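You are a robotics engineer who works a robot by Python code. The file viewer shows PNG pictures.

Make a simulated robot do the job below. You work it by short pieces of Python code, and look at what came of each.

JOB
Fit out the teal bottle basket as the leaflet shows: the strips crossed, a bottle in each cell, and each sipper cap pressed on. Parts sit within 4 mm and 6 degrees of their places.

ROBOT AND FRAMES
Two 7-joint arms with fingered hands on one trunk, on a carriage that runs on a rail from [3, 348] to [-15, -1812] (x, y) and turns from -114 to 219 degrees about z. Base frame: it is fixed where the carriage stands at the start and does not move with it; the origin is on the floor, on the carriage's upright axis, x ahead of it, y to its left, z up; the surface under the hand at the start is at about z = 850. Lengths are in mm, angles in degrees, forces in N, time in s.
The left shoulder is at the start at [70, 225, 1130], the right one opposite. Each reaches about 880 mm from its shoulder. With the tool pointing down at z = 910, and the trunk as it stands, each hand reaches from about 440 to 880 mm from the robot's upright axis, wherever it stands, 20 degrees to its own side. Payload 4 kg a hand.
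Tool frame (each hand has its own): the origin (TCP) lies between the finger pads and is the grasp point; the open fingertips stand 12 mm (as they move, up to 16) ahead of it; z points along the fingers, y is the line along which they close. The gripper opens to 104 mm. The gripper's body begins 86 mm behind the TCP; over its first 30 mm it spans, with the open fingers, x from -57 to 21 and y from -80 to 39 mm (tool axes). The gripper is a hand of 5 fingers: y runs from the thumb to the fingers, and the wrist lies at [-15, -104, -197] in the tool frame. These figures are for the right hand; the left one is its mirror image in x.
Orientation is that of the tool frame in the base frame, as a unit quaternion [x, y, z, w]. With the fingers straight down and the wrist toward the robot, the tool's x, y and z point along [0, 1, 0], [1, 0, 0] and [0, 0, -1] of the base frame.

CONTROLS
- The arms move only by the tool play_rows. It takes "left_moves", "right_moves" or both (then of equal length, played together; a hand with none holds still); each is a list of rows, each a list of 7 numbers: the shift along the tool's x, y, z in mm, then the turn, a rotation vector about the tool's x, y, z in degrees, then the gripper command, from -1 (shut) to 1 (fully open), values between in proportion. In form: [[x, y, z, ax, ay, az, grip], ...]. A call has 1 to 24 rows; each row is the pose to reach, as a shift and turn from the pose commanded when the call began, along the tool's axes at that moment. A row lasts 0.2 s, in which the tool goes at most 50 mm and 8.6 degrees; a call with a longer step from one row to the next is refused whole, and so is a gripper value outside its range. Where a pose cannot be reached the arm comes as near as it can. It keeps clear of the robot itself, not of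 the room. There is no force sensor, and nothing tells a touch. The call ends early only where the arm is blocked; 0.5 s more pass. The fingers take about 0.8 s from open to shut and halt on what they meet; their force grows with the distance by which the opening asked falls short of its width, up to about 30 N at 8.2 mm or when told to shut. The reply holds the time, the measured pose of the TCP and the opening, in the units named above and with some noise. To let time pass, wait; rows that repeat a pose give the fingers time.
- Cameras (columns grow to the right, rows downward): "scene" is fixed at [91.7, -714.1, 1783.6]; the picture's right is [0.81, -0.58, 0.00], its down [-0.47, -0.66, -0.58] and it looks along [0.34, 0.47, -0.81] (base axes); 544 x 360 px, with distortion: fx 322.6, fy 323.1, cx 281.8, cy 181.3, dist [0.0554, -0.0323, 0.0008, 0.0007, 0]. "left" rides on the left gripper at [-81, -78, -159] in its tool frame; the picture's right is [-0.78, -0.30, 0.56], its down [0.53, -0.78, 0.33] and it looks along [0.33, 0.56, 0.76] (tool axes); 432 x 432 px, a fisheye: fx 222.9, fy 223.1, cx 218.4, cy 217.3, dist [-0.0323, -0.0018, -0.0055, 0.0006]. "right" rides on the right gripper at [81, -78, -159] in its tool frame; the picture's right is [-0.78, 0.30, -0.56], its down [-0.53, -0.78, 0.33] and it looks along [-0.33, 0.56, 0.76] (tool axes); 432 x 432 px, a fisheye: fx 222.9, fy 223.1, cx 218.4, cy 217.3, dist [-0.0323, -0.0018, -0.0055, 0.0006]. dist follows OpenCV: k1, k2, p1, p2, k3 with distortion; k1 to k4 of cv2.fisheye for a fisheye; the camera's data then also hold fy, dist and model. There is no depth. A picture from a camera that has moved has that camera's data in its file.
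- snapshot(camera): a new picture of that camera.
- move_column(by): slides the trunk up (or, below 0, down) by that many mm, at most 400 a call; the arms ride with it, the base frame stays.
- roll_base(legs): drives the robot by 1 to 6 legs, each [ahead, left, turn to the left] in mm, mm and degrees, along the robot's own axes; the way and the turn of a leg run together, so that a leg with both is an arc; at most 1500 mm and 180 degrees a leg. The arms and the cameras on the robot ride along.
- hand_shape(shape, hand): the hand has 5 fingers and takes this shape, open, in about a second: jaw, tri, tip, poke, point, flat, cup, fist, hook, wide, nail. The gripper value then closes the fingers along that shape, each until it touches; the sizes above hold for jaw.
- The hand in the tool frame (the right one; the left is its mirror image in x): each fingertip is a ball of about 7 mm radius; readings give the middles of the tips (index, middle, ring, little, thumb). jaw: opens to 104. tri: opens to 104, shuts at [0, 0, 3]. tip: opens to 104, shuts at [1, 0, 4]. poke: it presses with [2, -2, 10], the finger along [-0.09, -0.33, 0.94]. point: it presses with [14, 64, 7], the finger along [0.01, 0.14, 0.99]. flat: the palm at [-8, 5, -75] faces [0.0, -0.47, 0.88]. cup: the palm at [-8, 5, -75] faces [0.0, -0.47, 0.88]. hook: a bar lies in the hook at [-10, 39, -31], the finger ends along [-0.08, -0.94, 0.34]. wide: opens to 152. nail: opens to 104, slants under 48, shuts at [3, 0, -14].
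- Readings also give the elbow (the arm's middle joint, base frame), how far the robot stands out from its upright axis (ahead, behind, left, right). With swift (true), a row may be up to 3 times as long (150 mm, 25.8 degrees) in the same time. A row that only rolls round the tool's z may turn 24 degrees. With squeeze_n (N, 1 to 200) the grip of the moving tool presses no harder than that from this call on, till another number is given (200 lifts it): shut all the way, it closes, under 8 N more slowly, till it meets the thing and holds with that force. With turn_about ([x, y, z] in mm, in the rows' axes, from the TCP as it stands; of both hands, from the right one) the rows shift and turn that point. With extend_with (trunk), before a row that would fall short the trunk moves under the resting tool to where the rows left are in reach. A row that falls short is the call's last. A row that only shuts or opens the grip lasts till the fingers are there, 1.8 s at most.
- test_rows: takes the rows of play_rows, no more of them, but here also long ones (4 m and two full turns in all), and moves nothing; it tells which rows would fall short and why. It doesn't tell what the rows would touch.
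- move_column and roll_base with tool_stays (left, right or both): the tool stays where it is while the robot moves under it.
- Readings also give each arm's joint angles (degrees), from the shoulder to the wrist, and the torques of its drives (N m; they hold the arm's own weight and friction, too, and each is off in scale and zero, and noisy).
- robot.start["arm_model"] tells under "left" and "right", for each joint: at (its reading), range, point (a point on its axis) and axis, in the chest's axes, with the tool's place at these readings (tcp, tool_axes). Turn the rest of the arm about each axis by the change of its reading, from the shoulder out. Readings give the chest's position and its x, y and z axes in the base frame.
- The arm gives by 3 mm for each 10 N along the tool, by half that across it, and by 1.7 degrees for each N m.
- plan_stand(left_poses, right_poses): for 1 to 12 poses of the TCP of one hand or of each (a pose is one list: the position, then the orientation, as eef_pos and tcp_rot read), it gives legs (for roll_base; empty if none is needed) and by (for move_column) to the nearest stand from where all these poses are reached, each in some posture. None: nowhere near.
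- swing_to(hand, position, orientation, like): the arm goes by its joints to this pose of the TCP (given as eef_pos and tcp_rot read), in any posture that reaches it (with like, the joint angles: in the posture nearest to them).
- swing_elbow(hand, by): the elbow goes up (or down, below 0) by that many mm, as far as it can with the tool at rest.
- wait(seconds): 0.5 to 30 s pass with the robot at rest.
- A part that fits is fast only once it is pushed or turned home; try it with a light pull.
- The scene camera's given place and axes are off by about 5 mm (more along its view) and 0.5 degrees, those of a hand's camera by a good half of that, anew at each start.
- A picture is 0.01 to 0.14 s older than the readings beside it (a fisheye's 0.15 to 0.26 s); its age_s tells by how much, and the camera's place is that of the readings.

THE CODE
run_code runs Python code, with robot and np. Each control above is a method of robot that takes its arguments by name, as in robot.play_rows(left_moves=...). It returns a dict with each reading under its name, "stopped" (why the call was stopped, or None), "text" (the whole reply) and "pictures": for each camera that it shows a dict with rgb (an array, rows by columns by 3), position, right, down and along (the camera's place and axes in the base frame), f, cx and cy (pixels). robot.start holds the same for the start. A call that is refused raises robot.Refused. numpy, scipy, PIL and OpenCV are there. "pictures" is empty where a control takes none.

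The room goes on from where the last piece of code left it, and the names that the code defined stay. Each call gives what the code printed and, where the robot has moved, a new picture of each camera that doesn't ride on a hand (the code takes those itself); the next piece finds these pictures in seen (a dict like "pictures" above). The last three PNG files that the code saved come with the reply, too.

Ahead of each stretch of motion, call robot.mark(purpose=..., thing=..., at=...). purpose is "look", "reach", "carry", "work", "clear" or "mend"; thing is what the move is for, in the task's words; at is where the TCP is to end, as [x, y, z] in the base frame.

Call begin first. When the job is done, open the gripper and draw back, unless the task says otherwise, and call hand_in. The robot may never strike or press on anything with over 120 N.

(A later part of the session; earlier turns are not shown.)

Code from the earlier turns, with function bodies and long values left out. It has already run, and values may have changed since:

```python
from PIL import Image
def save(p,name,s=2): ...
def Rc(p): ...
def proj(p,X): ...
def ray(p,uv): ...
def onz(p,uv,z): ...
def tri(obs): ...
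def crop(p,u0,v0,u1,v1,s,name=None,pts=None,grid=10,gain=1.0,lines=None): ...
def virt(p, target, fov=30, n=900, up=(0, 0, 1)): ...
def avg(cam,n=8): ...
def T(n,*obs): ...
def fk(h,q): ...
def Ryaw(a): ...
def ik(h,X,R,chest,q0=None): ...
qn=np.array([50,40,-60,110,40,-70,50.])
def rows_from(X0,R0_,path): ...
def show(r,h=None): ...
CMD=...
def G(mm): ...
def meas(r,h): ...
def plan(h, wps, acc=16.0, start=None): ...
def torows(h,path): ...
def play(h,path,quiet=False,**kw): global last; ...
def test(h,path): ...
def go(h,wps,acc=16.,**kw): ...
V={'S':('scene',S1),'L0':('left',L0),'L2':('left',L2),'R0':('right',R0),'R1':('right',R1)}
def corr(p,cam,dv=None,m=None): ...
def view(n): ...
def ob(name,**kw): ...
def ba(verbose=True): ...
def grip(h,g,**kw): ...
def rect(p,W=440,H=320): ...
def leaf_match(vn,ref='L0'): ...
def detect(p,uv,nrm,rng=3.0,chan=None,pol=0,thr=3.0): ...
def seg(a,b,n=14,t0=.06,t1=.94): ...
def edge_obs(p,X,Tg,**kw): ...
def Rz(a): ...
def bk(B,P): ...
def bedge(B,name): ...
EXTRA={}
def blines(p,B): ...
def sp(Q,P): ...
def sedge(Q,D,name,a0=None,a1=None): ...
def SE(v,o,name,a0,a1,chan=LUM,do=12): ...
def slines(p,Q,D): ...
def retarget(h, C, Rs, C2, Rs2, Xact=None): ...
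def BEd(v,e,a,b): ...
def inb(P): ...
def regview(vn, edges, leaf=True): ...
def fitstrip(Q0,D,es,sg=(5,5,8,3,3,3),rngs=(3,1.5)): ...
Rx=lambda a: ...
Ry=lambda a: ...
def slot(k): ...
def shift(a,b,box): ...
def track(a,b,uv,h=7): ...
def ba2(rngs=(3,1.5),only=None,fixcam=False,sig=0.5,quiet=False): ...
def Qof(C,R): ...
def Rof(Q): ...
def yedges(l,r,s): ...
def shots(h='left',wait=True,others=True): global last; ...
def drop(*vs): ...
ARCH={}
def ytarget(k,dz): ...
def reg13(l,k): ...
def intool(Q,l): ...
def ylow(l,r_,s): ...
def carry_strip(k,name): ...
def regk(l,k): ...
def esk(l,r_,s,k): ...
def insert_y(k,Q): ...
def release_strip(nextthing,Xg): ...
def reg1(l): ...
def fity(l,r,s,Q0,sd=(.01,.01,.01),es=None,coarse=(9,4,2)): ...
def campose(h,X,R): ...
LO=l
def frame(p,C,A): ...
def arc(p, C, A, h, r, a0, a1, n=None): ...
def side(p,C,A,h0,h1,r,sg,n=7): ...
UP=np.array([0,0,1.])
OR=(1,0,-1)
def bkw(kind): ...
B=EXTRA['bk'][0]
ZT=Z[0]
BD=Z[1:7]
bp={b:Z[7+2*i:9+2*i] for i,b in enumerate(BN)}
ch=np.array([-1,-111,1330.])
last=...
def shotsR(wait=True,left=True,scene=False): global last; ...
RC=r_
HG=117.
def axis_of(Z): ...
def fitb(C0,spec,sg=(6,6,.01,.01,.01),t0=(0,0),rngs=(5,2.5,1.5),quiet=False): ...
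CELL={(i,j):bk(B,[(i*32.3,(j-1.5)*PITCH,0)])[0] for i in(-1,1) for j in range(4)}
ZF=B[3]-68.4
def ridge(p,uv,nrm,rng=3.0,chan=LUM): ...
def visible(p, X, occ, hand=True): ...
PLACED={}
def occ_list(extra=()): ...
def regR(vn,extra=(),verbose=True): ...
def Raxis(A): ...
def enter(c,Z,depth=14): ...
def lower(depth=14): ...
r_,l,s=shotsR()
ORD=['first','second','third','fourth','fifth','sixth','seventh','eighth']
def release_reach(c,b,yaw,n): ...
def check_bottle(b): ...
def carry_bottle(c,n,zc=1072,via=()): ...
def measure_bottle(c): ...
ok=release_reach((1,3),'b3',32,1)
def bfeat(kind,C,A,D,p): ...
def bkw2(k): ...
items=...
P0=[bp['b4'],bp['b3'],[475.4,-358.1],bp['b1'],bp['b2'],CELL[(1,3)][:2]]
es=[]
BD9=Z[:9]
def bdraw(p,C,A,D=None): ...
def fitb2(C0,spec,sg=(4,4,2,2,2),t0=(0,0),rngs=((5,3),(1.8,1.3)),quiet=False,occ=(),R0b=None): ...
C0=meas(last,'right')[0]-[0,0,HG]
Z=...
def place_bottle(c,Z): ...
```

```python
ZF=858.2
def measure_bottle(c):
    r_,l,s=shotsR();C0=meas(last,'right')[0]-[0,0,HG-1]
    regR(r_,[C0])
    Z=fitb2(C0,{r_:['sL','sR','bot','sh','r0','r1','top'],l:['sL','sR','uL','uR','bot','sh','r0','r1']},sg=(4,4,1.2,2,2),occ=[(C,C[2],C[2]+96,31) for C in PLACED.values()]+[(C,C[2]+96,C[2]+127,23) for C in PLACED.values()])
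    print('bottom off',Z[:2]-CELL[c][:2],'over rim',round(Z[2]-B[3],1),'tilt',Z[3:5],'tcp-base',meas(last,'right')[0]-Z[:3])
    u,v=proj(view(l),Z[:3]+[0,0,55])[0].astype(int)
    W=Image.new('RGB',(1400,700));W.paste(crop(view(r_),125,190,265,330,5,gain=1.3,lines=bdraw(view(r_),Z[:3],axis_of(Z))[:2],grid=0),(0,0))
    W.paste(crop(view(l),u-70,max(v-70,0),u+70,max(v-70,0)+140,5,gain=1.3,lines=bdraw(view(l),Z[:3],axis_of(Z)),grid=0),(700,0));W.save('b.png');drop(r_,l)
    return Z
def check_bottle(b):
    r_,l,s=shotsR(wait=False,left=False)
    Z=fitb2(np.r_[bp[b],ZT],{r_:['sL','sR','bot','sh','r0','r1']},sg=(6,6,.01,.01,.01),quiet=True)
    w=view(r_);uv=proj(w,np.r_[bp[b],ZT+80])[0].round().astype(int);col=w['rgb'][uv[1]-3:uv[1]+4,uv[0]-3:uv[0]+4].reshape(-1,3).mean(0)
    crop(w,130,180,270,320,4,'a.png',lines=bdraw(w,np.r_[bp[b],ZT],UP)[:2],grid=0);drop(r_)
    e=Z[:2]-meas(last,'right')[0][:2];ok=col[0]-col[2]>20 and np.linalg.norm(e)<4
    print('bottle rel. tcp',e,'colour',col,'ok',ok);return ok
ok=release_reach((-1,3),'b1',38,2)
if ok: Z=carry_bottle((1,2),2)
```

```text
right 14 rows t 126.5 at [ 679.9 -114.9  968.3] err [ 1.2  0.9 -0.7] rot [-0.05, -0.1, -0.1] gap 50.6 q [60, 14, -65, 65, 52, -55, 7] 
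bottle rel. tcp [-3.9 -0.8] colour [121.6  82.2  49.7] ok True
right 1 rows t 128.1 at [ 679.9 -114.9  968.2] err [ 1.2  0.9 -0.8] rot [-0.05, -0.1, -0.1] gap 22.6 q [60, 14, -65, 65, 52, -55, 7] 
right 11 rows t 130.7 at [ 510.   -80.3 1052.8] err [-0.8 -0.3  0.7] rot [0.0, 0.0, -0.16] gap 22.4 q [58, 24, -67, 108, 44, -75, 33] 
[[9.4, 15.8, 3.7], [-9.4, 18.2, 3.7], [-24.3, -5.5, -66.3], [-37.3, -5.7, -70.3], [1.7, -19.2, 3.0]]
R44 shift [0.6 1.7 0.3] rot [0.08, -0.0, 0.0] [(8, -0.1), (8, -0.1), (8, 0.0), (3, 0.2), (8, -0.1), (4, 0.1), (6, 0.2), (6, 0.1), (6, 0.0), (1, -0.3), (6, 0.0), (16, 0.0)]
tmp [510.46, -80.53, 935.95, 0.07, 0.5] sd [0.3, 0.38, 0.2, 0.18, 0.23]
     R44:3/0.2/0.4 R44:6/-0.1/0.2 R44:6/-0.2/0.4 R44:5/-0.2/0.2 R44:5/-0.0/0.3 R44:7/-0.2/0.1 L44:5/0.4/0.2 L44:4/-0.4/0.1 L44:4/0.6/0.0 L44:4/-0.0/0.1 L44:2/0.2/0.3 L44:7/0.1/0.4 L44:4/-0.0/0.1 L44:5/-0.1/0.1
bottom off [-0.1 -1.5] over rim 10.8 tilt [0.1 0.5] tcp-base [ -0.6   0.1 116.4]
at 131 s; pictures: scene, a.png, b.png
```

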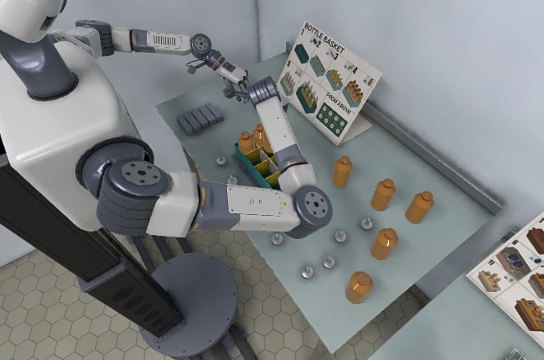

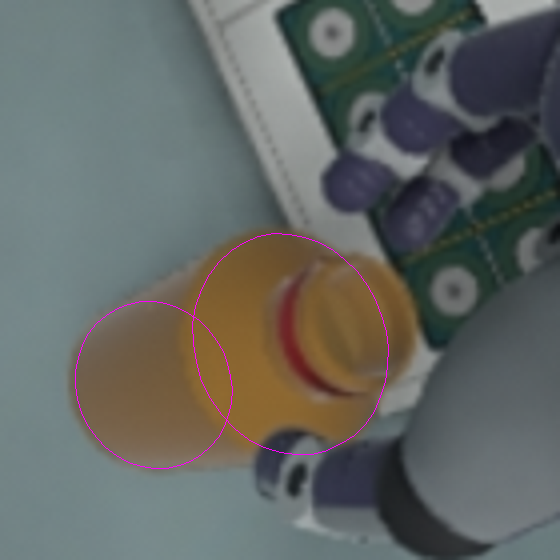

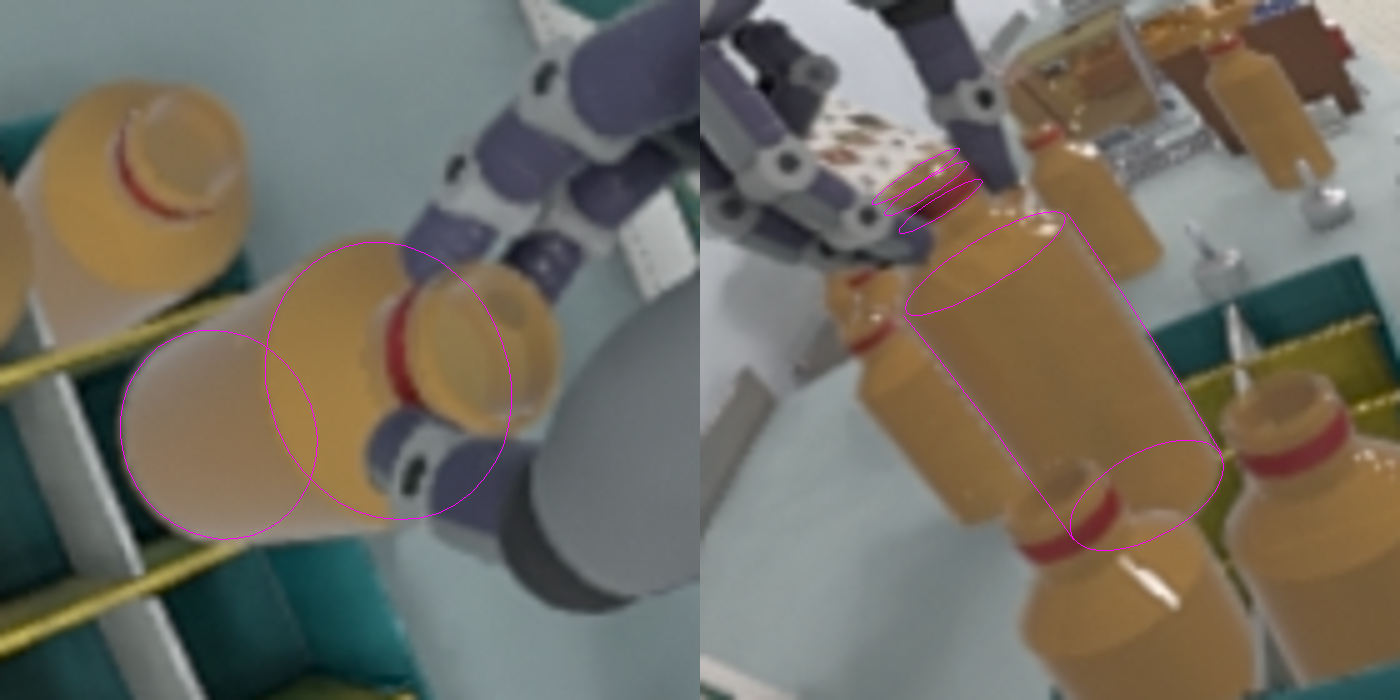

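```python
place_bottle((1,2),Z)
ok=release_reach((1,2),'b2',30,3)
if ok: Z=carry_bottle((-1,2),3,via=[dict(X=(470,-165,1072),R=Ryaw(39),v=42,b=50)])
```

```text
right 4 rows t 132.4 at [ 512.   -77.9 1026. ] err [ 1.1  0.6 -1.3] rot [-0.1, 0.05, -0.16] gap 22.4 q [55, 23, -68, 106, 42, -72, 32] 
right 6 rows t 133.9 at [509.6 -76.9 974.9] err [-1.3  1.6  1.5] rot [0.0, 0.0, -0.16] gap 22.4 q [51, 24, -71, 103, 37, -66, 32] 
right 14 rows t 138.7 at [ 653.9 -293.2  968.4] err [ 0.  -0.4 -0.6] rot [0.0, 0.0, -0.16] gap 51.3 q [54, 38, -62, 81, 58, -53, 8] 
bottle rel. tcp [-1.4  0.3] colour [126.1  91.8  50.8] ok True
right 1 rows t 140.5 at [ 653.8 -292.9  968.8] err [-0.1 -0.1 -0.2] rot [0.1, -0.06, -0.16] gap 23.2 q [54, 38, -62, 81, 58, -53, 8] 
right 15 rows t 144.0 at [ 447.5  -78.  1053.1] err [1.3 1.6 1. ] rot [-0.1, 0.05, -0.16] gap 22.3 q [56, 25, -70, 120, 40, -80, 42] 
[[8.4, 17.1, 4.3], [-9.4, 17.0, 4.4], [-25.1, -4.9, -66.0], [-36.7, -6.4, -70.5], [0.9, -18.6, 2.5]]
R46 shift [ 0.9  0.  -0.2] rot [0.03, 0.03, -0.01] [(8, -0.2), (3, -0.1), (3, -0.1), (3, 0.9), (6, 0.1), (3, -0.0), (3, 0.0), (15, -0.1)]
tmp [445.99, -77.4, 935.97, 0.64, -0.17] sd [0.28, 0.29, 0.2, 0.17, 0.2]
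     R46:5/-0.5/0.3 R46:7/0.6/0.3 R46:9/-0.3/0.3 R46:7/-0.4/0.4 R46:5/0.1/0.4 R46:5/-0.3/0.1 R46:7/-0.3/0.1 L46:5/0.7/0.1 L46:2/0.7/0.1 L46:3/0.2/0.8 L46:4/0.1/0.1 L46:2/0.5/0.0 L46:7/0.1/0.3 L46:4/-0.2/0.4 L46:4/-0.0/0.1
bottom off [0.1 1.2] over rim 10.9 tilt [ 0.6 -0.2] tcp-base [  1.4  -0.6 117. ]
at 145 s; pictures: scene, c.png, a.png, b.png
```

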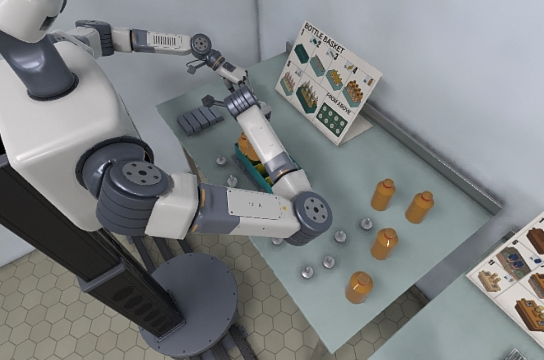

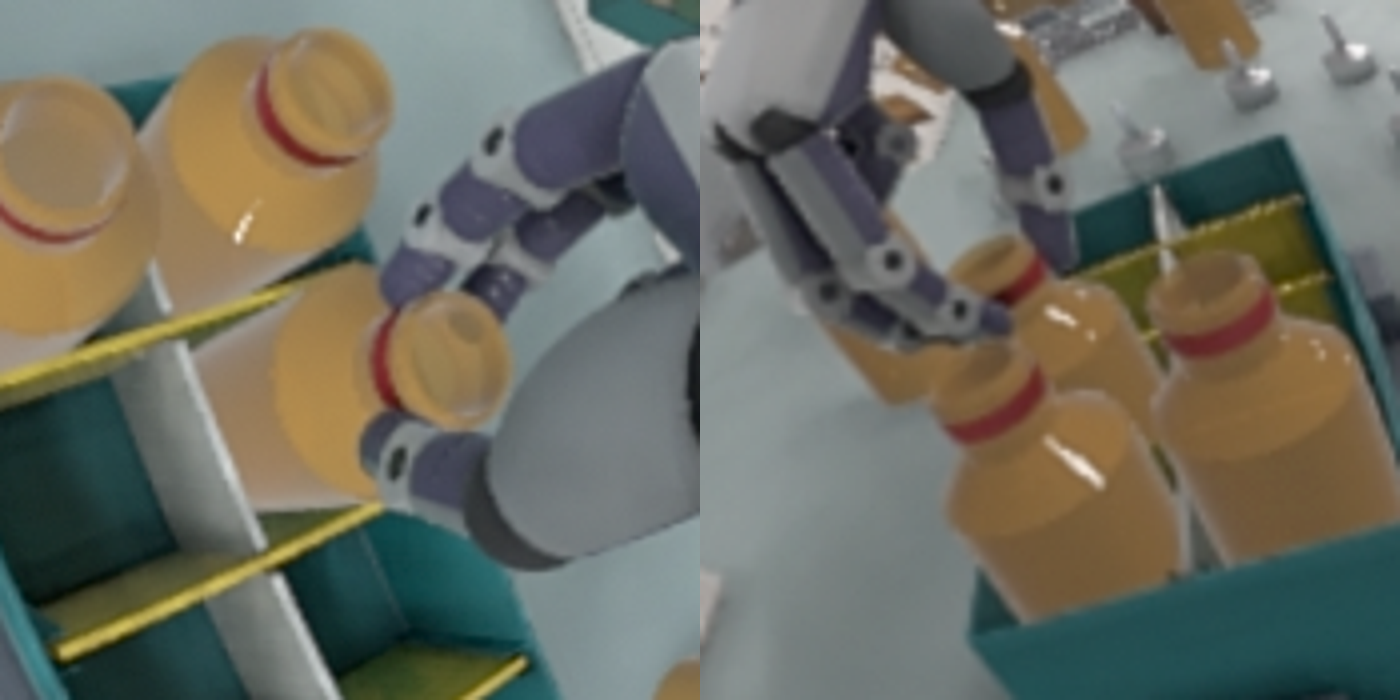

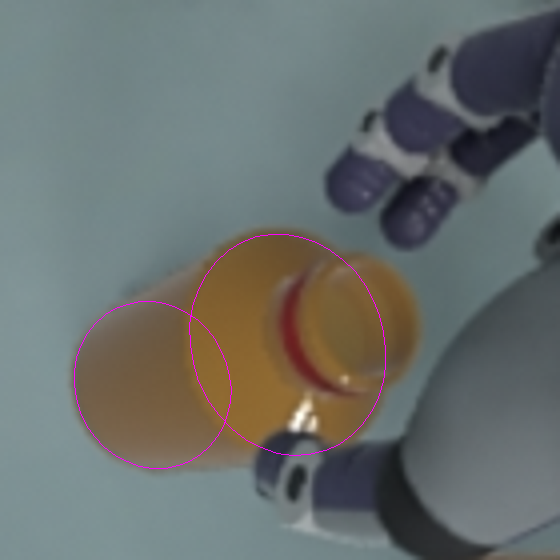

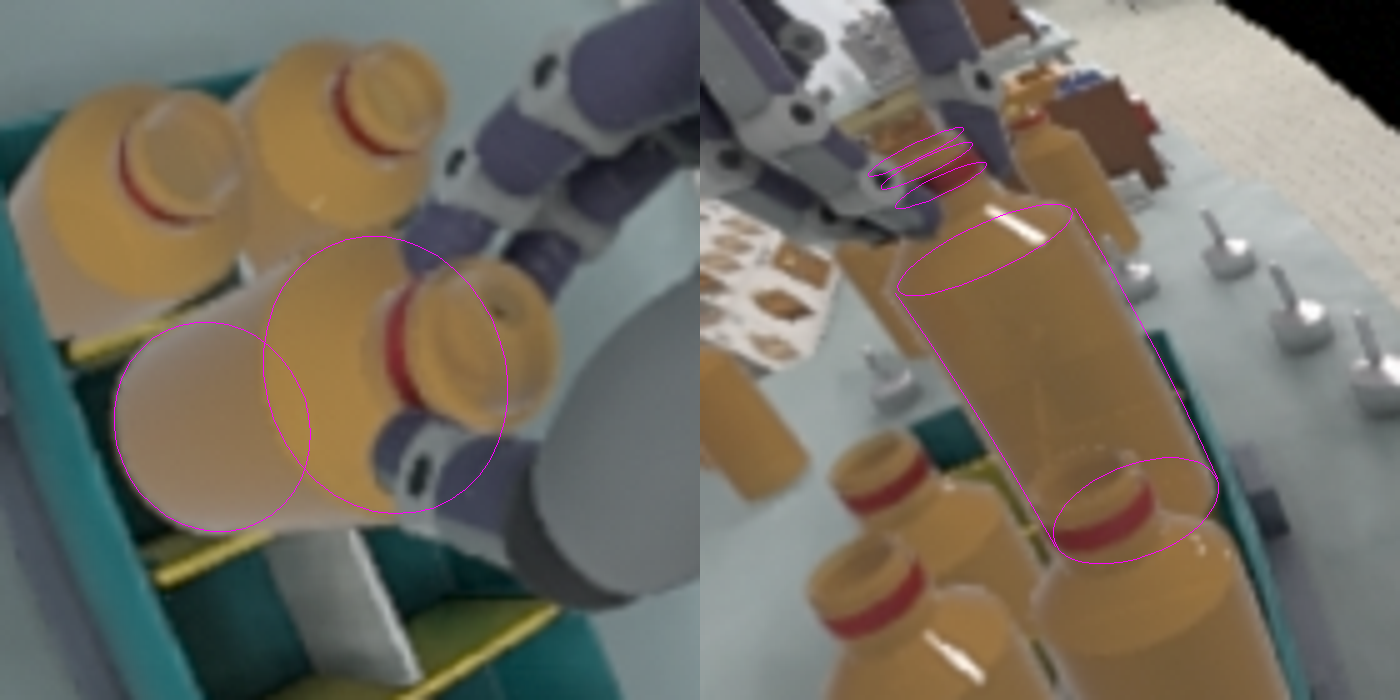

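```python
place_bottle((-1,2),Z)
ok=release_reach((-1,2),'b5',12,4)
if ok: Z=carry_bottle((1,1),4)
```

```text
right 4 rows t 145.8 at [ 446.7  -80.3 1026.9] err [ 0.5  0.4 -0.3] rot [-0.06, 0.15, -0.16] gap 22.7 q [54, 26, -72, 119, 37, -77, 41] 
right 6 rows t 147.3 at [445.2 -80.4 975.3] err [-1.   0.3  2. ] rot [-0.1, 0.05, -0.16] gap 22.8 q [49, 27, -75, 115, 31, -70, 41] 
right 18 rows t 152.8 at [ 698.5 -441.2  969.1] err [ 0.5 -1.3  0.1] rot [-0.09, 0.07, -0.23] gap 50.3 q [56, 43, -58, 67, 60, -50, 8] 
bottle rel. tcp [-2.3  0.9] colour [124.9  91.4  52.4] ok True
right 1 rows t 154.4 at [ 698.4 -441.1  969.1] err [ 0.4 -1.2  0.1] rot [-0.09, 0.07, -0.23] gap 21.7 q [56, 43, -58, 67, 60, -50, 8] 
right 16 rows t 158.3 at [ 509.1 -144.4 1053.1] err [-1.2  0.   1. ] rot [-0.1, 0.05, -0.05] gap 19.6 q [59, 35, -68, 113, 50, -70, 30] 
[[8.7, 15.3, 4.3], [-8.8, 15.5, 3.2], [-24.4, -4.4, -65.1], [-36.9, -5.9, -69.9], [0.1, -20.1, 2.9]]
R48 shift [ 0.5  0.2 -0.1] rot [0.02, 0.02, -0.01] [(8, -0.2), (3, -0.2), (8, 0.0), (4, 0.4), (1, -0.1), (6, 0.2), (6, 0.2), (1, -0.1), (3, 0.3), (15, 0.0)]
tmp [506.97, -146.48, 934.81, 0.09, 0.64] sd [0.3, 0.24, 0.25, 0.17, 0.18]
     R48:7/-0.4/0.1 R48:6/0.1/0.2 R48:9/-0.0/0.3 R48:6/-0.2/0.5 R48:5/0.1/0.4 R48:5/-0.1/0.3 R48:7/-0.2/0.1 L48:3/1.0/0.1 L48:2/0.8/0.1 L48:1/-0.3/0.0 L48:7/0.2/0.4 L48:5/-0.3/0.2 L48:4/0.3/0.6
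bottom off [-3.1 -3. ] over rim 9.7 tilt [0.1 0.6] tcp-base [  2.3   1.8 118.7]
at 159 s; pictures: scene, c.png, a.png, b.png
```

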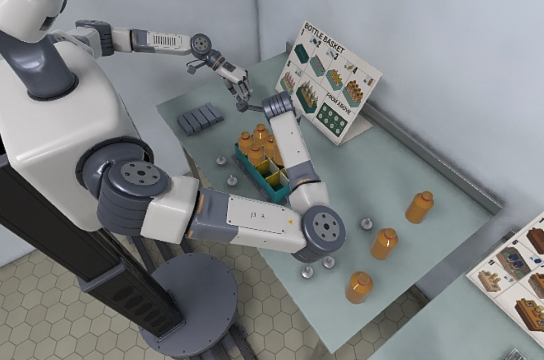

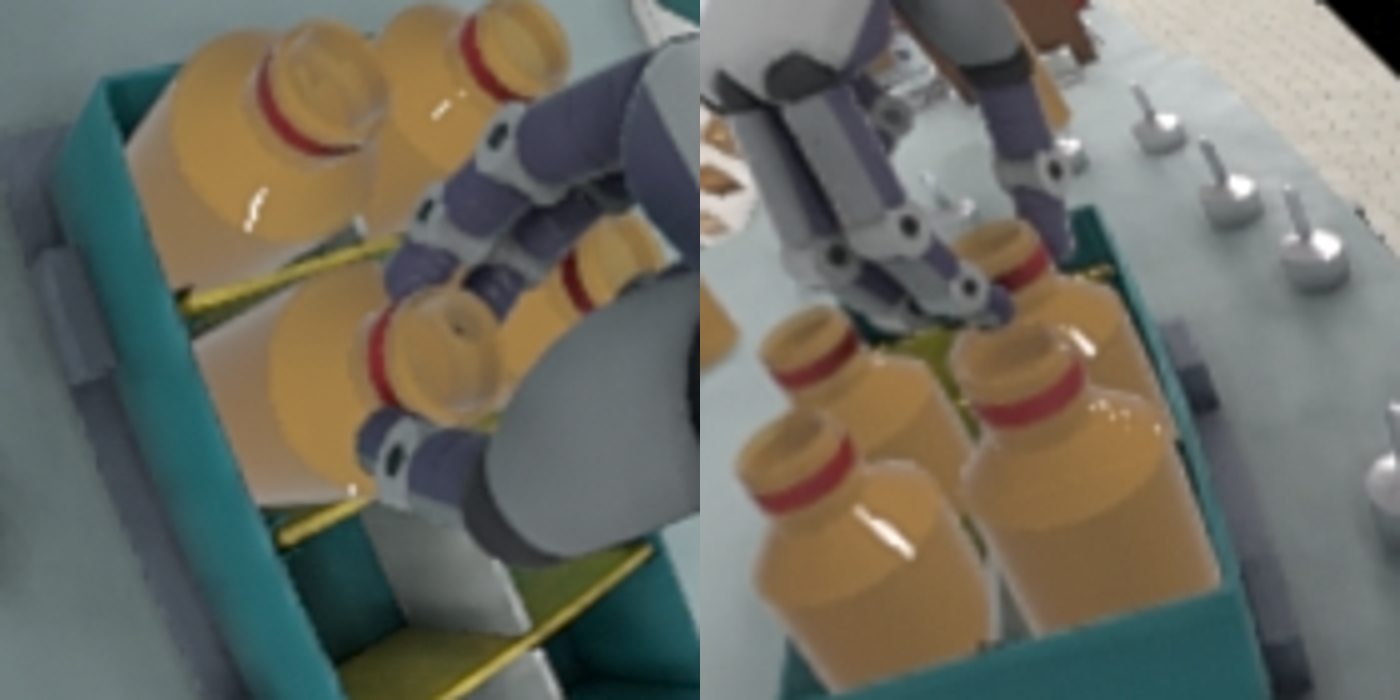

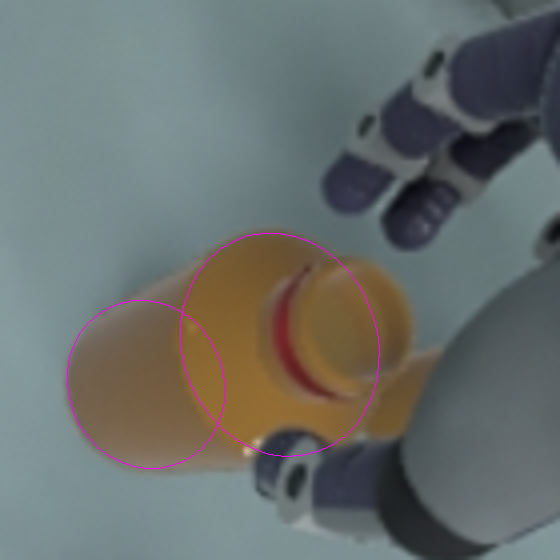

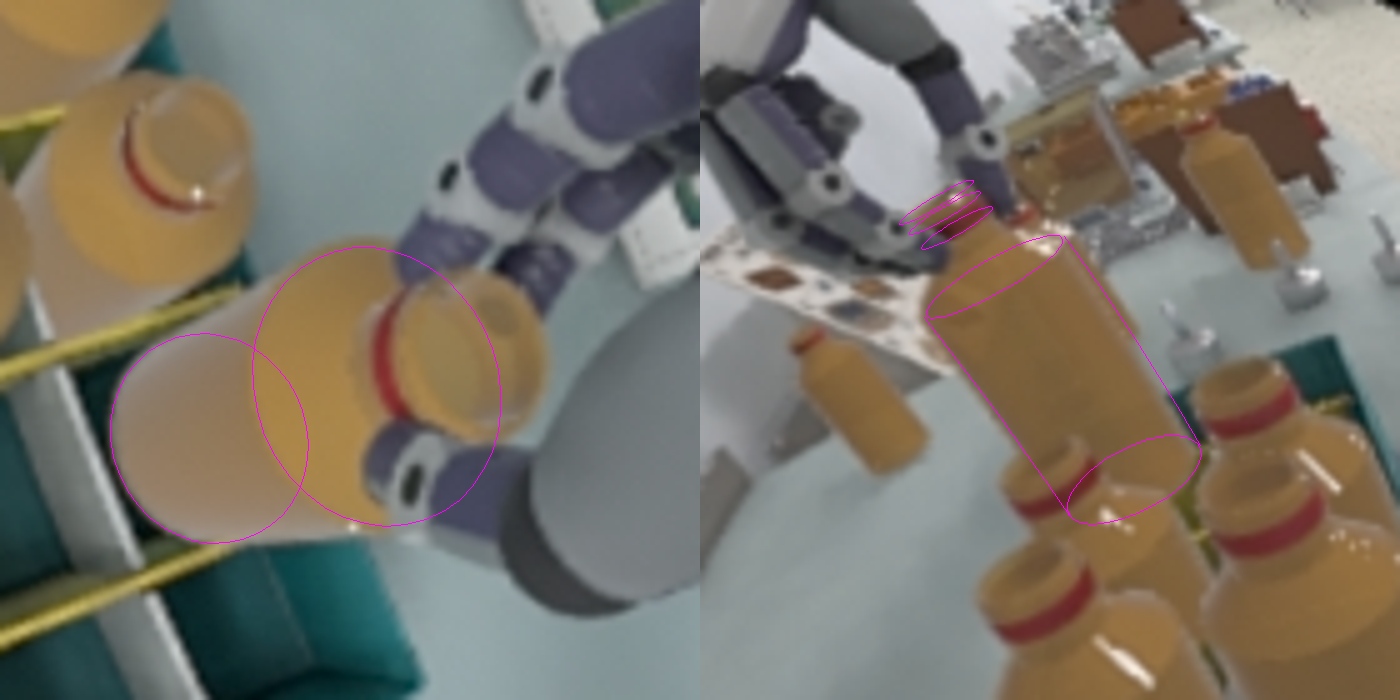

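```python
place_bottle((1,1),Z)
ok=release_reach((1,1),'b7',12,5)
if ok: Z=carry_bottle((-1,1),5,via=[dict(X=(458,-235,1072),R=Ryaw(36),v=42,b=50)])
```

```text
right 4 rows t 160.0 at [ 513.  -141.4 1029.6] err [-0.4  0.   1.2] rot [-0.21, 0.09, -0.16] gap 19.6 q [57, 34, -69, 111, 47, -68, 29] 
right 6 rows t 161.5 at [ 512.9 -141.6  977. ] err [-0.5 -0.2  2.5] rot [-0.1, 0.05, -0.01] gap 19.5 q [52, 34, -71, 107, 42, -62, 28] 
right 18 rows t 167.2 at [ 575.5 -561.2  968. ] err [ 0.4 -0.  -1. ] rot [-0.18, 0.14, 0.18] gap 51.4 q [46, 70, -60, 86, 76, -39, 2] 
bottle rel. tcp [-1.7  1.1] colour [125.4  90.7  51.6] ok True
right 1 rows t 169.4 at [ 575.4 -561.2  968.3] err [ 0.3 -0.  -0.7] rot [-0.25, 0.06, 0.18] gap 18.4 q [46, 70, -60, 86, 76, -39, 2] 
right 18 rows t 173.4 at [ 445.3 -145.8 1054.5] err [-0.4 -1.8  2.4] rot [-0.05, -0.1, 0.2] gap 19.8 q [56, 38, -69, 126, 45, -74, 38] 
[[9.7, 13.6, 4.9], [-9.0, 16.7, 2.8], [-25.7, -4.2, -65.1], [-37.3, -4.5, -69.7], [-0.1, -21.8, 2.3]]
R50 shift [ 0.  -0.1 -0.1] rot [-0.01, 0.0, -0.0] [(2, -0.3), (4, 0.1), (2, 0.1), (2, -0.1), (15, -0.0)]
tmp [445.22, -147.39, 936.26, -0.83, 0.74] sd [0.29, 0.24, 0.23, 0.17, 0.19]
     R50:7/-0.3/0.2 R50:7/0.1/0.1 R50:8/-0.2/0.2 R50:7/-0.6/0.3 R50:4/-0.2/0.0 R50:4/-0.1/0.3 R50:7/-0.4/0.1 L50:3/0.1/0.7 L50:5/0.9/0.2 L50:4/0.5/0.0 L50:4/0.5/0.3 L50:7/0.1/0.3 L50:4/-0.0/0.1 L50:4/0.1/0.1
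bottom off [-0.2 -4.4] over rim 11.2 tilt [-0.8  0.7] tcp-base [ -0.    2.  118.3]
at 174 s; pictures: scene, c.png, a.png, b.png
```

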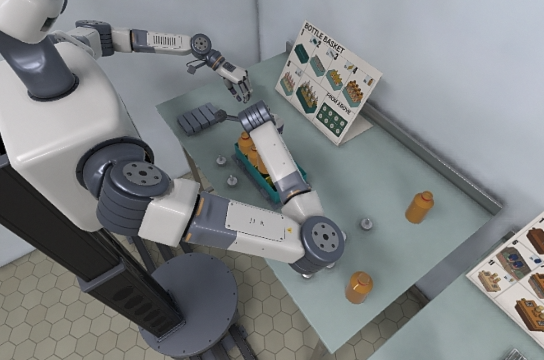

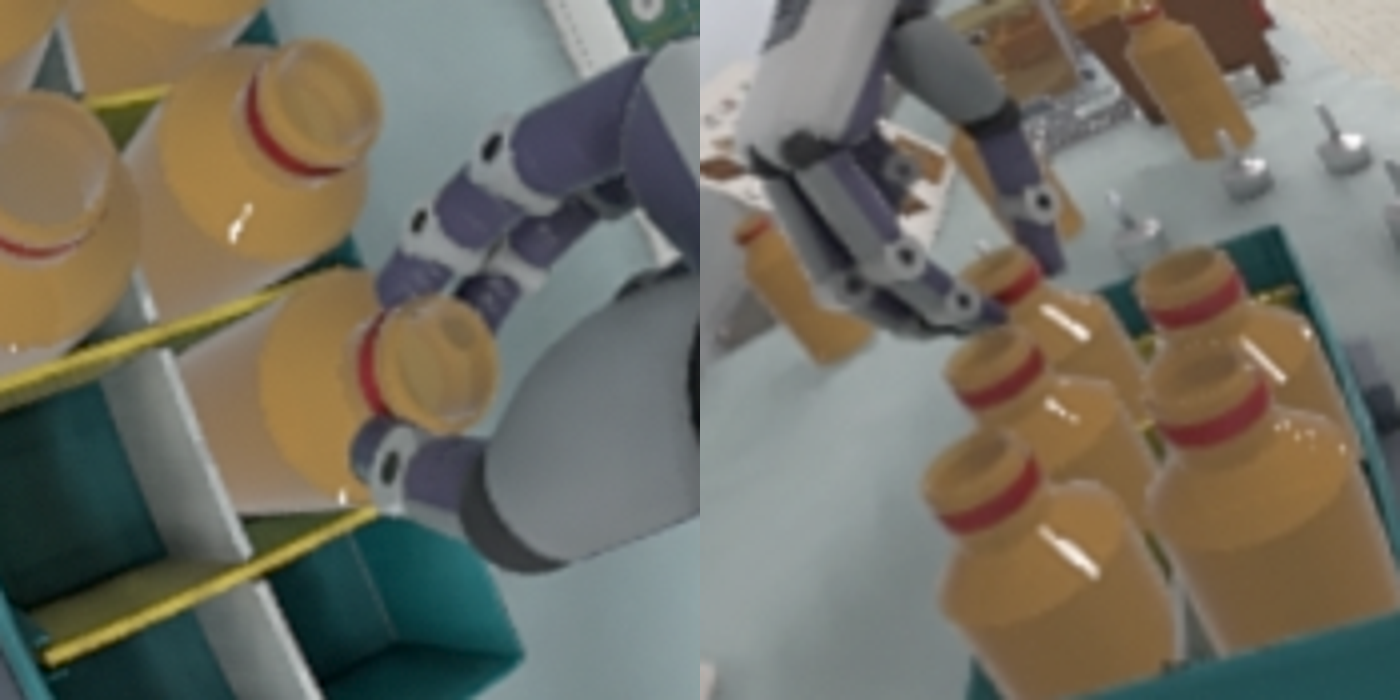

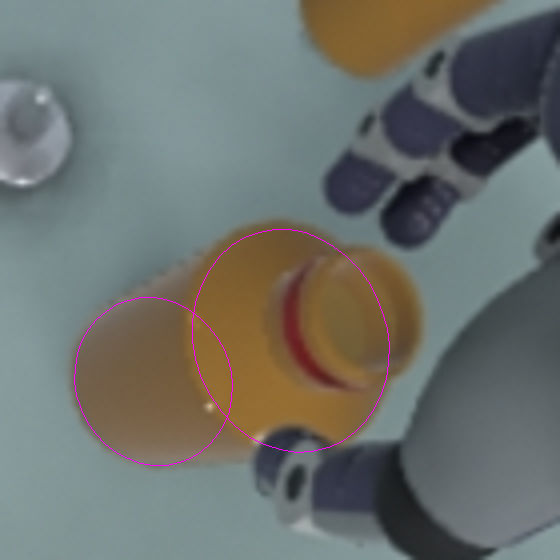

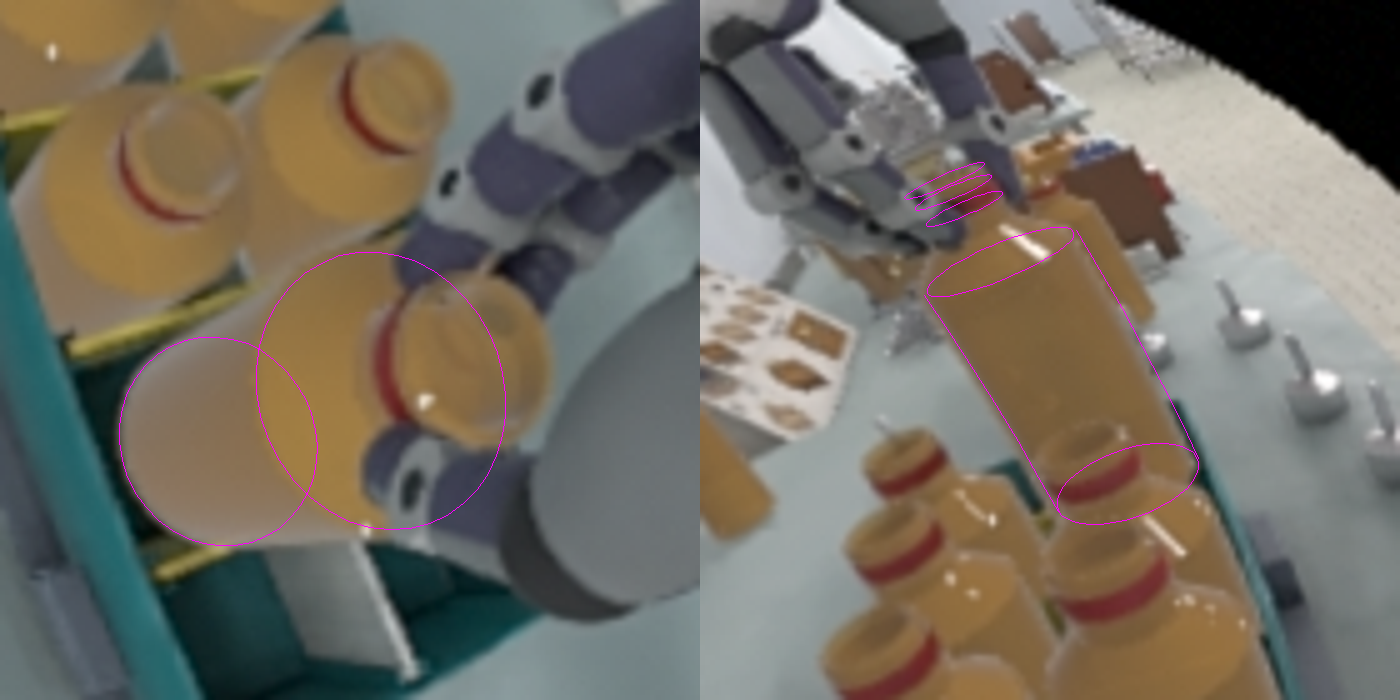

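```python
Z[1]+=0.4
place_bottle((-1,1),Z)
ok=release_reach((-1,1),'b6',-8,6)
if ok: Z=carry_bottle((1,0),6)
```

```text
right 4 rows t 175.2 at [ 447.8 -141.  1027. ] err [0.1 0.5 0.1] rot [-0.11, 0.02, 0.2] gap 19.1 q [54, 38, -70, 123, 43, -71, 38] 
right 6 rows t 177.0 at [ 447.5 -140.2  975.8] err [-0.2  1.3  2.8] rot [0.05, -0.18, 0.2] gap 19.6 q [48, 38, -73, 119, 37, -65, 36] 
right 19 rows t 182.7 at [ 756.9 -539.2  969.7] err [0.3 0.1 0.7] rot [0.09, 0.08, 0.13] gap 51.0 q [64, 34, -57, 37, 59, -47, 8] 
bottle rel. tcp [-1.7  0.5] colour [110.6  82.   48.4] ok True
right 1 rows t 184.9 at [ 756.8 -539.   970.2] err [0.2 0.3 1.2] rot [0.16, -0.01, 0.13] gap 21.6 q [64, 34, -57, 37, 58, -47, 8] 
right 17 rows t 188.8 at [ 509.3 -207.  1052.3] err [-0.6  1.8  0.2] rot [-0.1, 0.05, -0.16] gap 21.2 q [58, 45, -66, 116, 56, -66, 24] 
[[8.2, 16.1, 4.1], [-8.7, 17.3, 4.3], [-24.9, -4.5, -65.6], [-36.7, -5.3, -71.2], [-0.1, -20.1, 3.2]]
R52 shift [ 1.5 -0.3  0.5] rot [0.02, 0.06, -0.0] [(8, -0.1), (3, 0.2), (1, 0.7), (6, 0.2), (1, 0.0), (11, -0.1)]
tmp [509.31, -209.66, 934.53, 0.07, 0.84] sd [0.31, 0.26, 0.27, 0.18, 0.18]
     R52:4/-0.3/0.2 R52:5/0.1/0.4 R52:9/-0.4/0.1 R52:7/-0.4/0.3 R52:5/-0.0/0.4 R52:5/-0.2/0.2 R52:7/-0.3/0.1 L52:6/0.9/0.3 L52:4/0.8/0.2 L52:4/0.7/0.3 L52:3/0.3/0.5 L52:6/0.0/0.2 L52:4/-0.0/0.0 L52:5/0.4/0.4
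bottom off [-0.3 -1.8] over rim 9.4 tilt [0.1 0.8] tcp-base [  0.1   2.8 118.1]
at 189 s; pictures: scene, c.png, a.png, b.png
```

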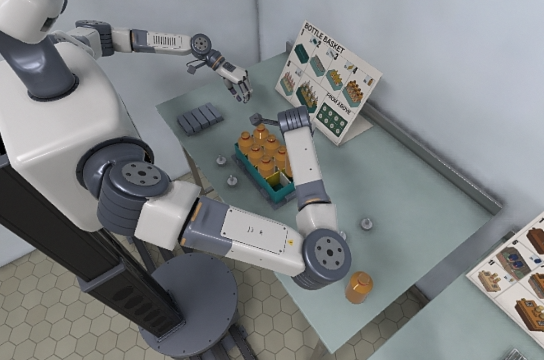

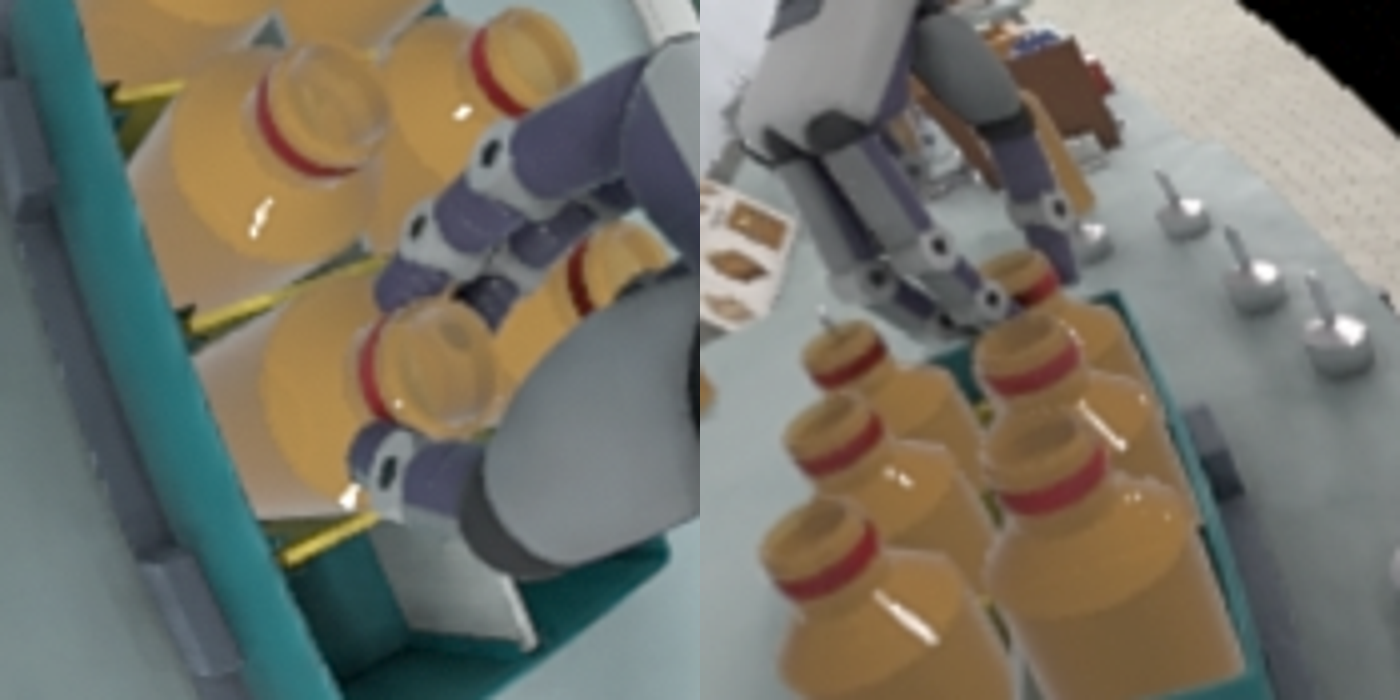

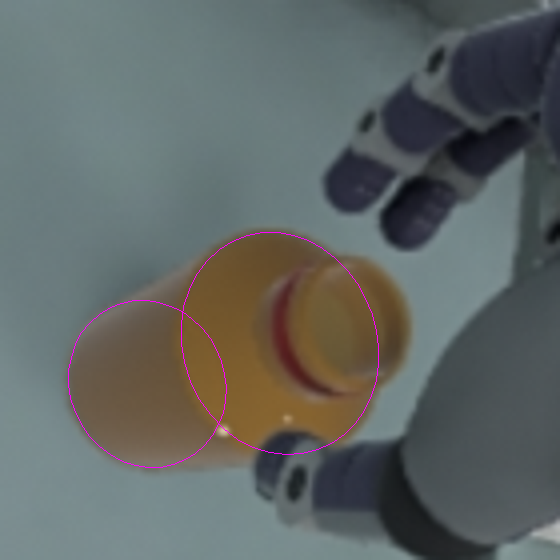

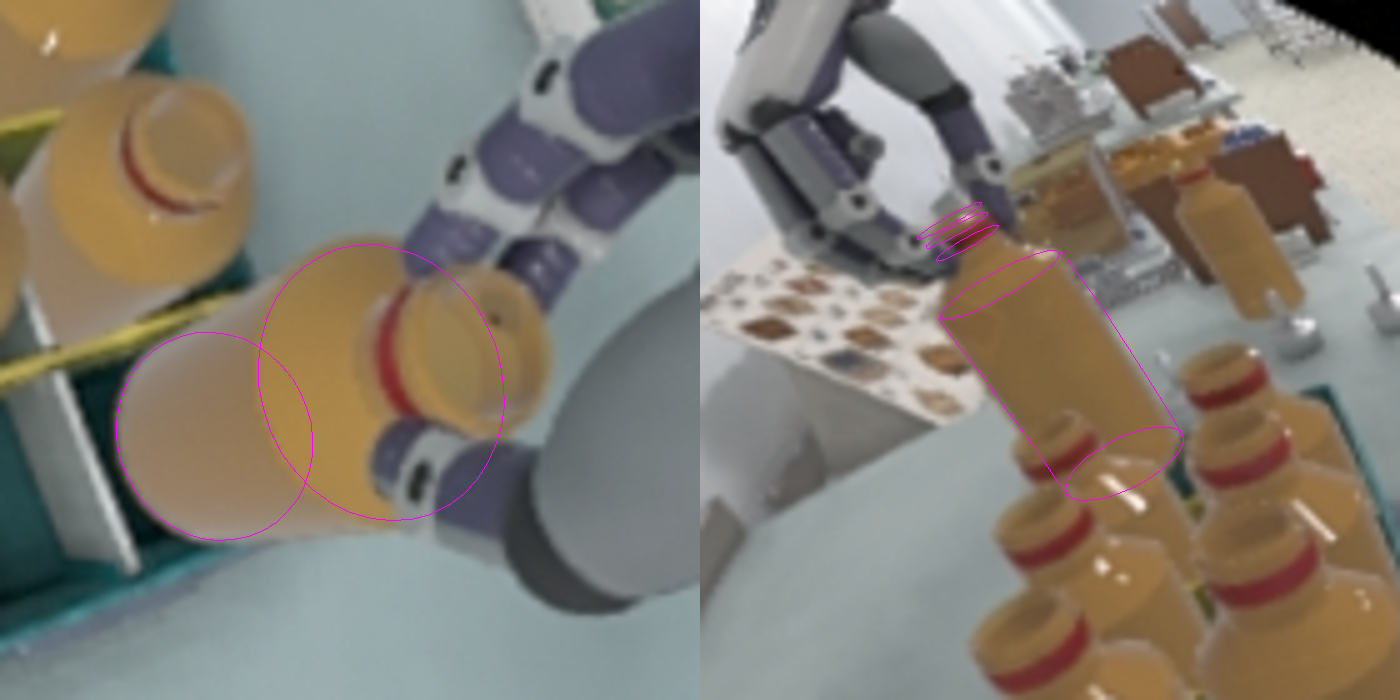

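```python
place_bottle((1,0),Z)
for a in(-15,0,20,35):
    q,e,m,el=ik('right',np.r_[bp['b8'],969],Ryaw(a),ch,qn); print(a,q.round(0),round(m))
ok=release_reach((1,0),'b8',10,7)
if ok: Z=carry_bottle((-1,0),7)
```

```text
right 4 rows t 190.5 at [ 509.1 -208.4 1028.6] err [-0.9  0.4 -0.1] rot [-0.07, 0.1, -0.05] gap 21.2 q [55, 46, -66, 115, 54, -62, 24] 
right 6 rows t 192.0 at [ 511.6 -208.3  975.3] err [1.6 0.5 0.5] rot [0.03, 0.06, -0.05] gap 21.2 q [50, 45, -68, 111, 48, -56, 22] 
-15 [ 18.  96. -54. 113.  37. -31.  71.] 31
0 [ 16.  98. -53. 109.  55. -19.  42.] 35
20 [ 34.  95. -68. 102. 108. -21. -29.] 42
35 [ 40.  93. -72.  95. 127. -32. -59.] 37
right 17 rows t 197.4 at [ 426.6 -609.2  969.4] err [1.  0.3 0.4] rot [-0.18, 0.15, 0.23] gap 50.8 q [36, 96, -70, 106, 82, -19, 4] 
bottle rel. tcp [-2.2  0.5] colour [125.4  91.4  51.1] ok True
right 1 rows t 199.4 at [ 426.3 -609.2  969.8] err [0.7 0.3 0.8] rot [-0.34, 0.13, 0.23] gap 20.0 q [36, 96, -70, 106, 82, -19, 4] 
right 17 rows t 203.2 at [ 445.3 -207.2 1051.4] err [ 0.   1.2 -0.7] rot [-0.05, -0.1, 0.1] gap 20.2 q [51, 49, -63, 129, 50, -70, 31] 
[[8.8, 17.0, 4.6], [-9.4, 18.0, 4.5], [-25.2, -5.3, -65.2], [-36.9, -5.8, -70.3], [-0.5, -20.4, 3.5]]
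R54 shift [0.5 0.3 0.2] rot [0.03, 0.03, 0.01] [(3, -0.2), (2, -0.1), (1, 0.0), (13, -0.1)]
tmp [442.7, -208.01, 935.01, 0.86, 0.08] sd [0.28, 0.25, 0.24, 0.17, 0.18]
     R54:7/-0.2/0.2 R54:5/0.4/0.5 R54:9/-0.2/0.2 R54:7/-0.4/0.3 R54:5/0.0/0.4 R54:5/-0.2/0.2 R54:7/-0.3/0.2 L54:4/0.5/0.4 L54:4/0.7/0.4 L54:4/0.5/0.1 L54:4/0.1/0.2 L54:7/0.1/0.2 L54:4/0.2/0.3 L54:5/-0.2/0.5
bottom off [-2.3 -0.7] over rim 9.9 tilt [0.9 0.1] tcp-base [  2.6   0.7 116.5]
at 204 s; pictures: scene, c.png, a.png, b.png
```

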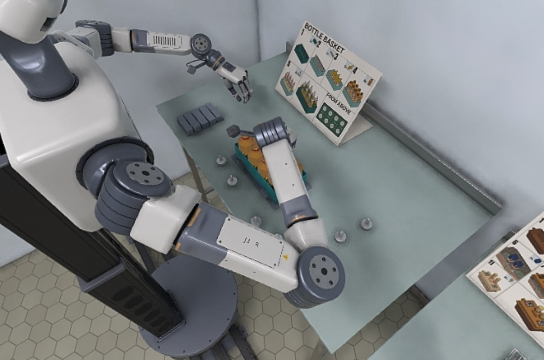

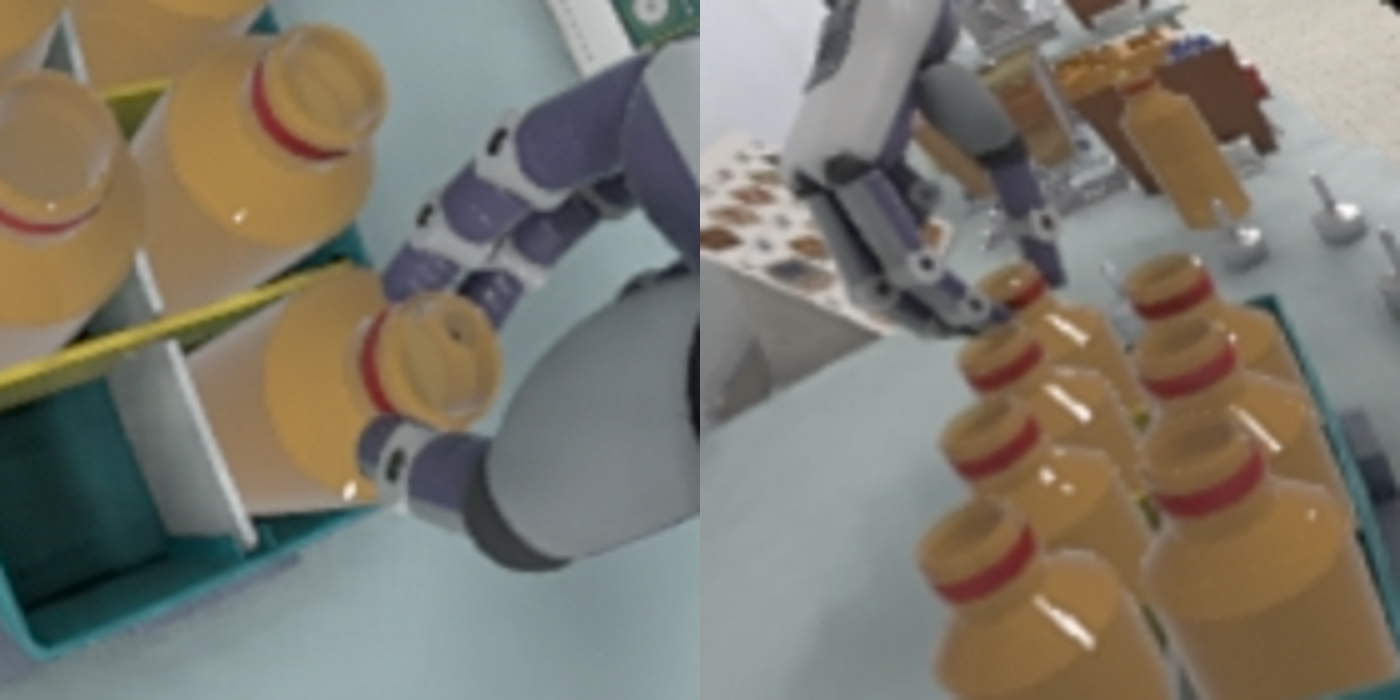

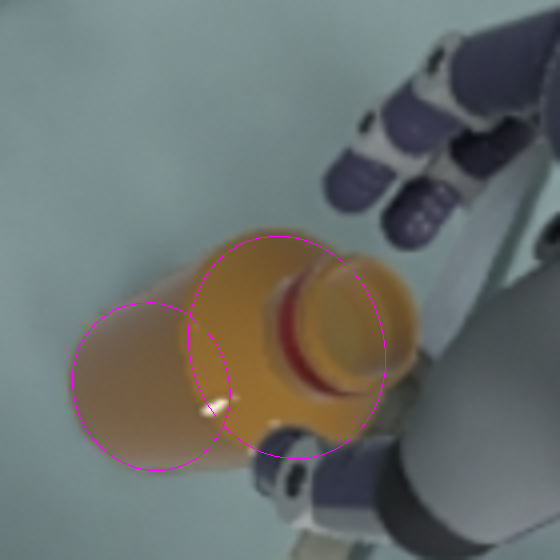

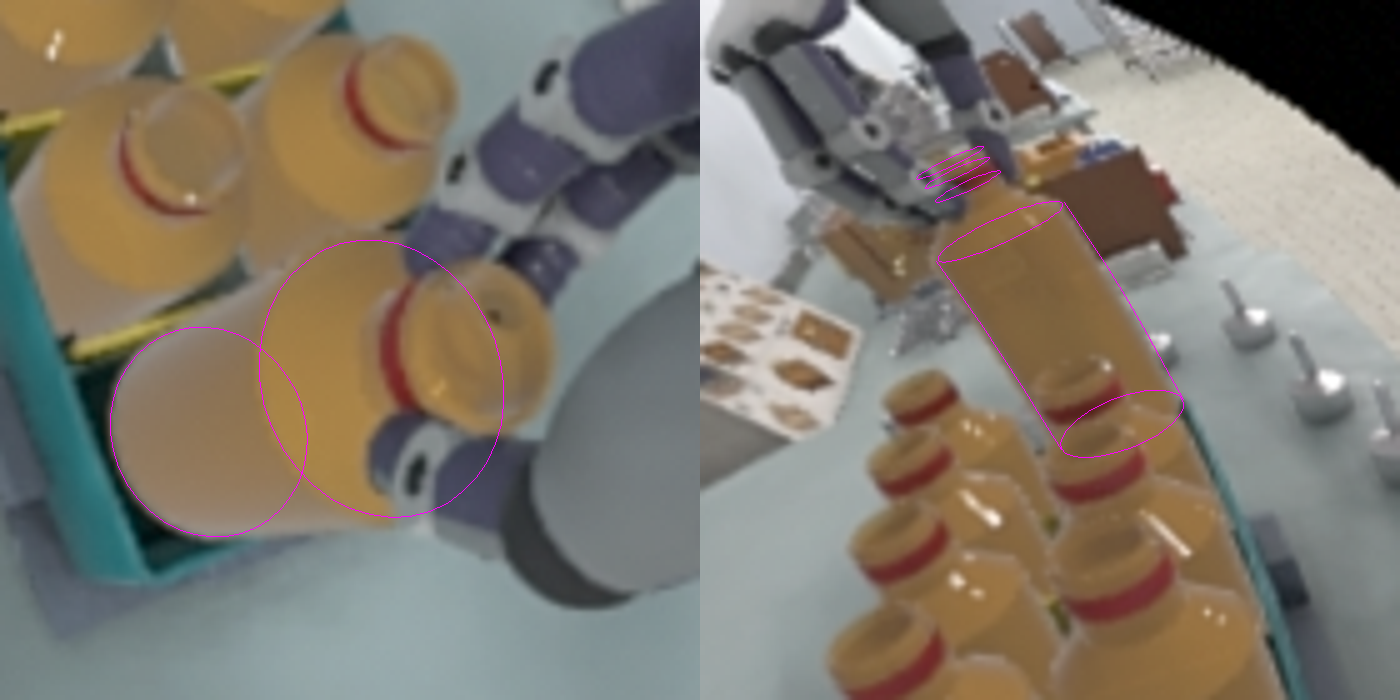

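```python
place_bottle((-1,0),Z)
print([k for k in ARCH if k[0]=='L'])
W=Image.new('RGB',(1500,1000))
W.paste(crop(V[LO][1],380,160,430,210,10,gain=1.2),(0,0))
W.paste(crop(ARCH['L32'][1],330,130,380,180,10,gain=1.2),(500,0))
W.paste(crop(V['L13'][1],327,138,377,188,10,gain=1.2),(1000,0))
W.paste(crop(ARCH['R35'][1],200,300,250,350,10,gain=1.2),(0,500))
W.paste(crop(ARCH['R35'][1],50,292,100,342,10,gain=1.2),(500,500))
W.paste(crop(ARCH['R35'][1],2,95,52,145,10,gain=1.2),(1000,500))
W.save('a.png')
```

```text
right 4 rows t 205.0 at [ 445.3 -207.  1029.6] err [-0.5  0.9  1.4] rot [-0.1, 0.25, -0.01] gap 19.9 q [48, 49, -64, 128, 46, -67, 31] 
right 6 rows t 206.5 at [ 445.1 -207.1  976. ] err [-0.7  0.8  1.7] rot [0.0, 0.2, -0.01] gap 20.1 q [43, 49, -68, 123, 39, -60, 30] 
['L21', 'L22', 'L23', 'L24', 'L25', 'L26', 'L27', 'L28', 'L29', 'L30', 'L31', 'L32', 'L34', 'L35', 'L36', 'L37', 'L38', 'L39', 'L40', 'L42', 'L44', 'L46', 'L48', 'L50', 'L52', 'L54']
at 206 s; pictures: scene, c.png, a.png
```

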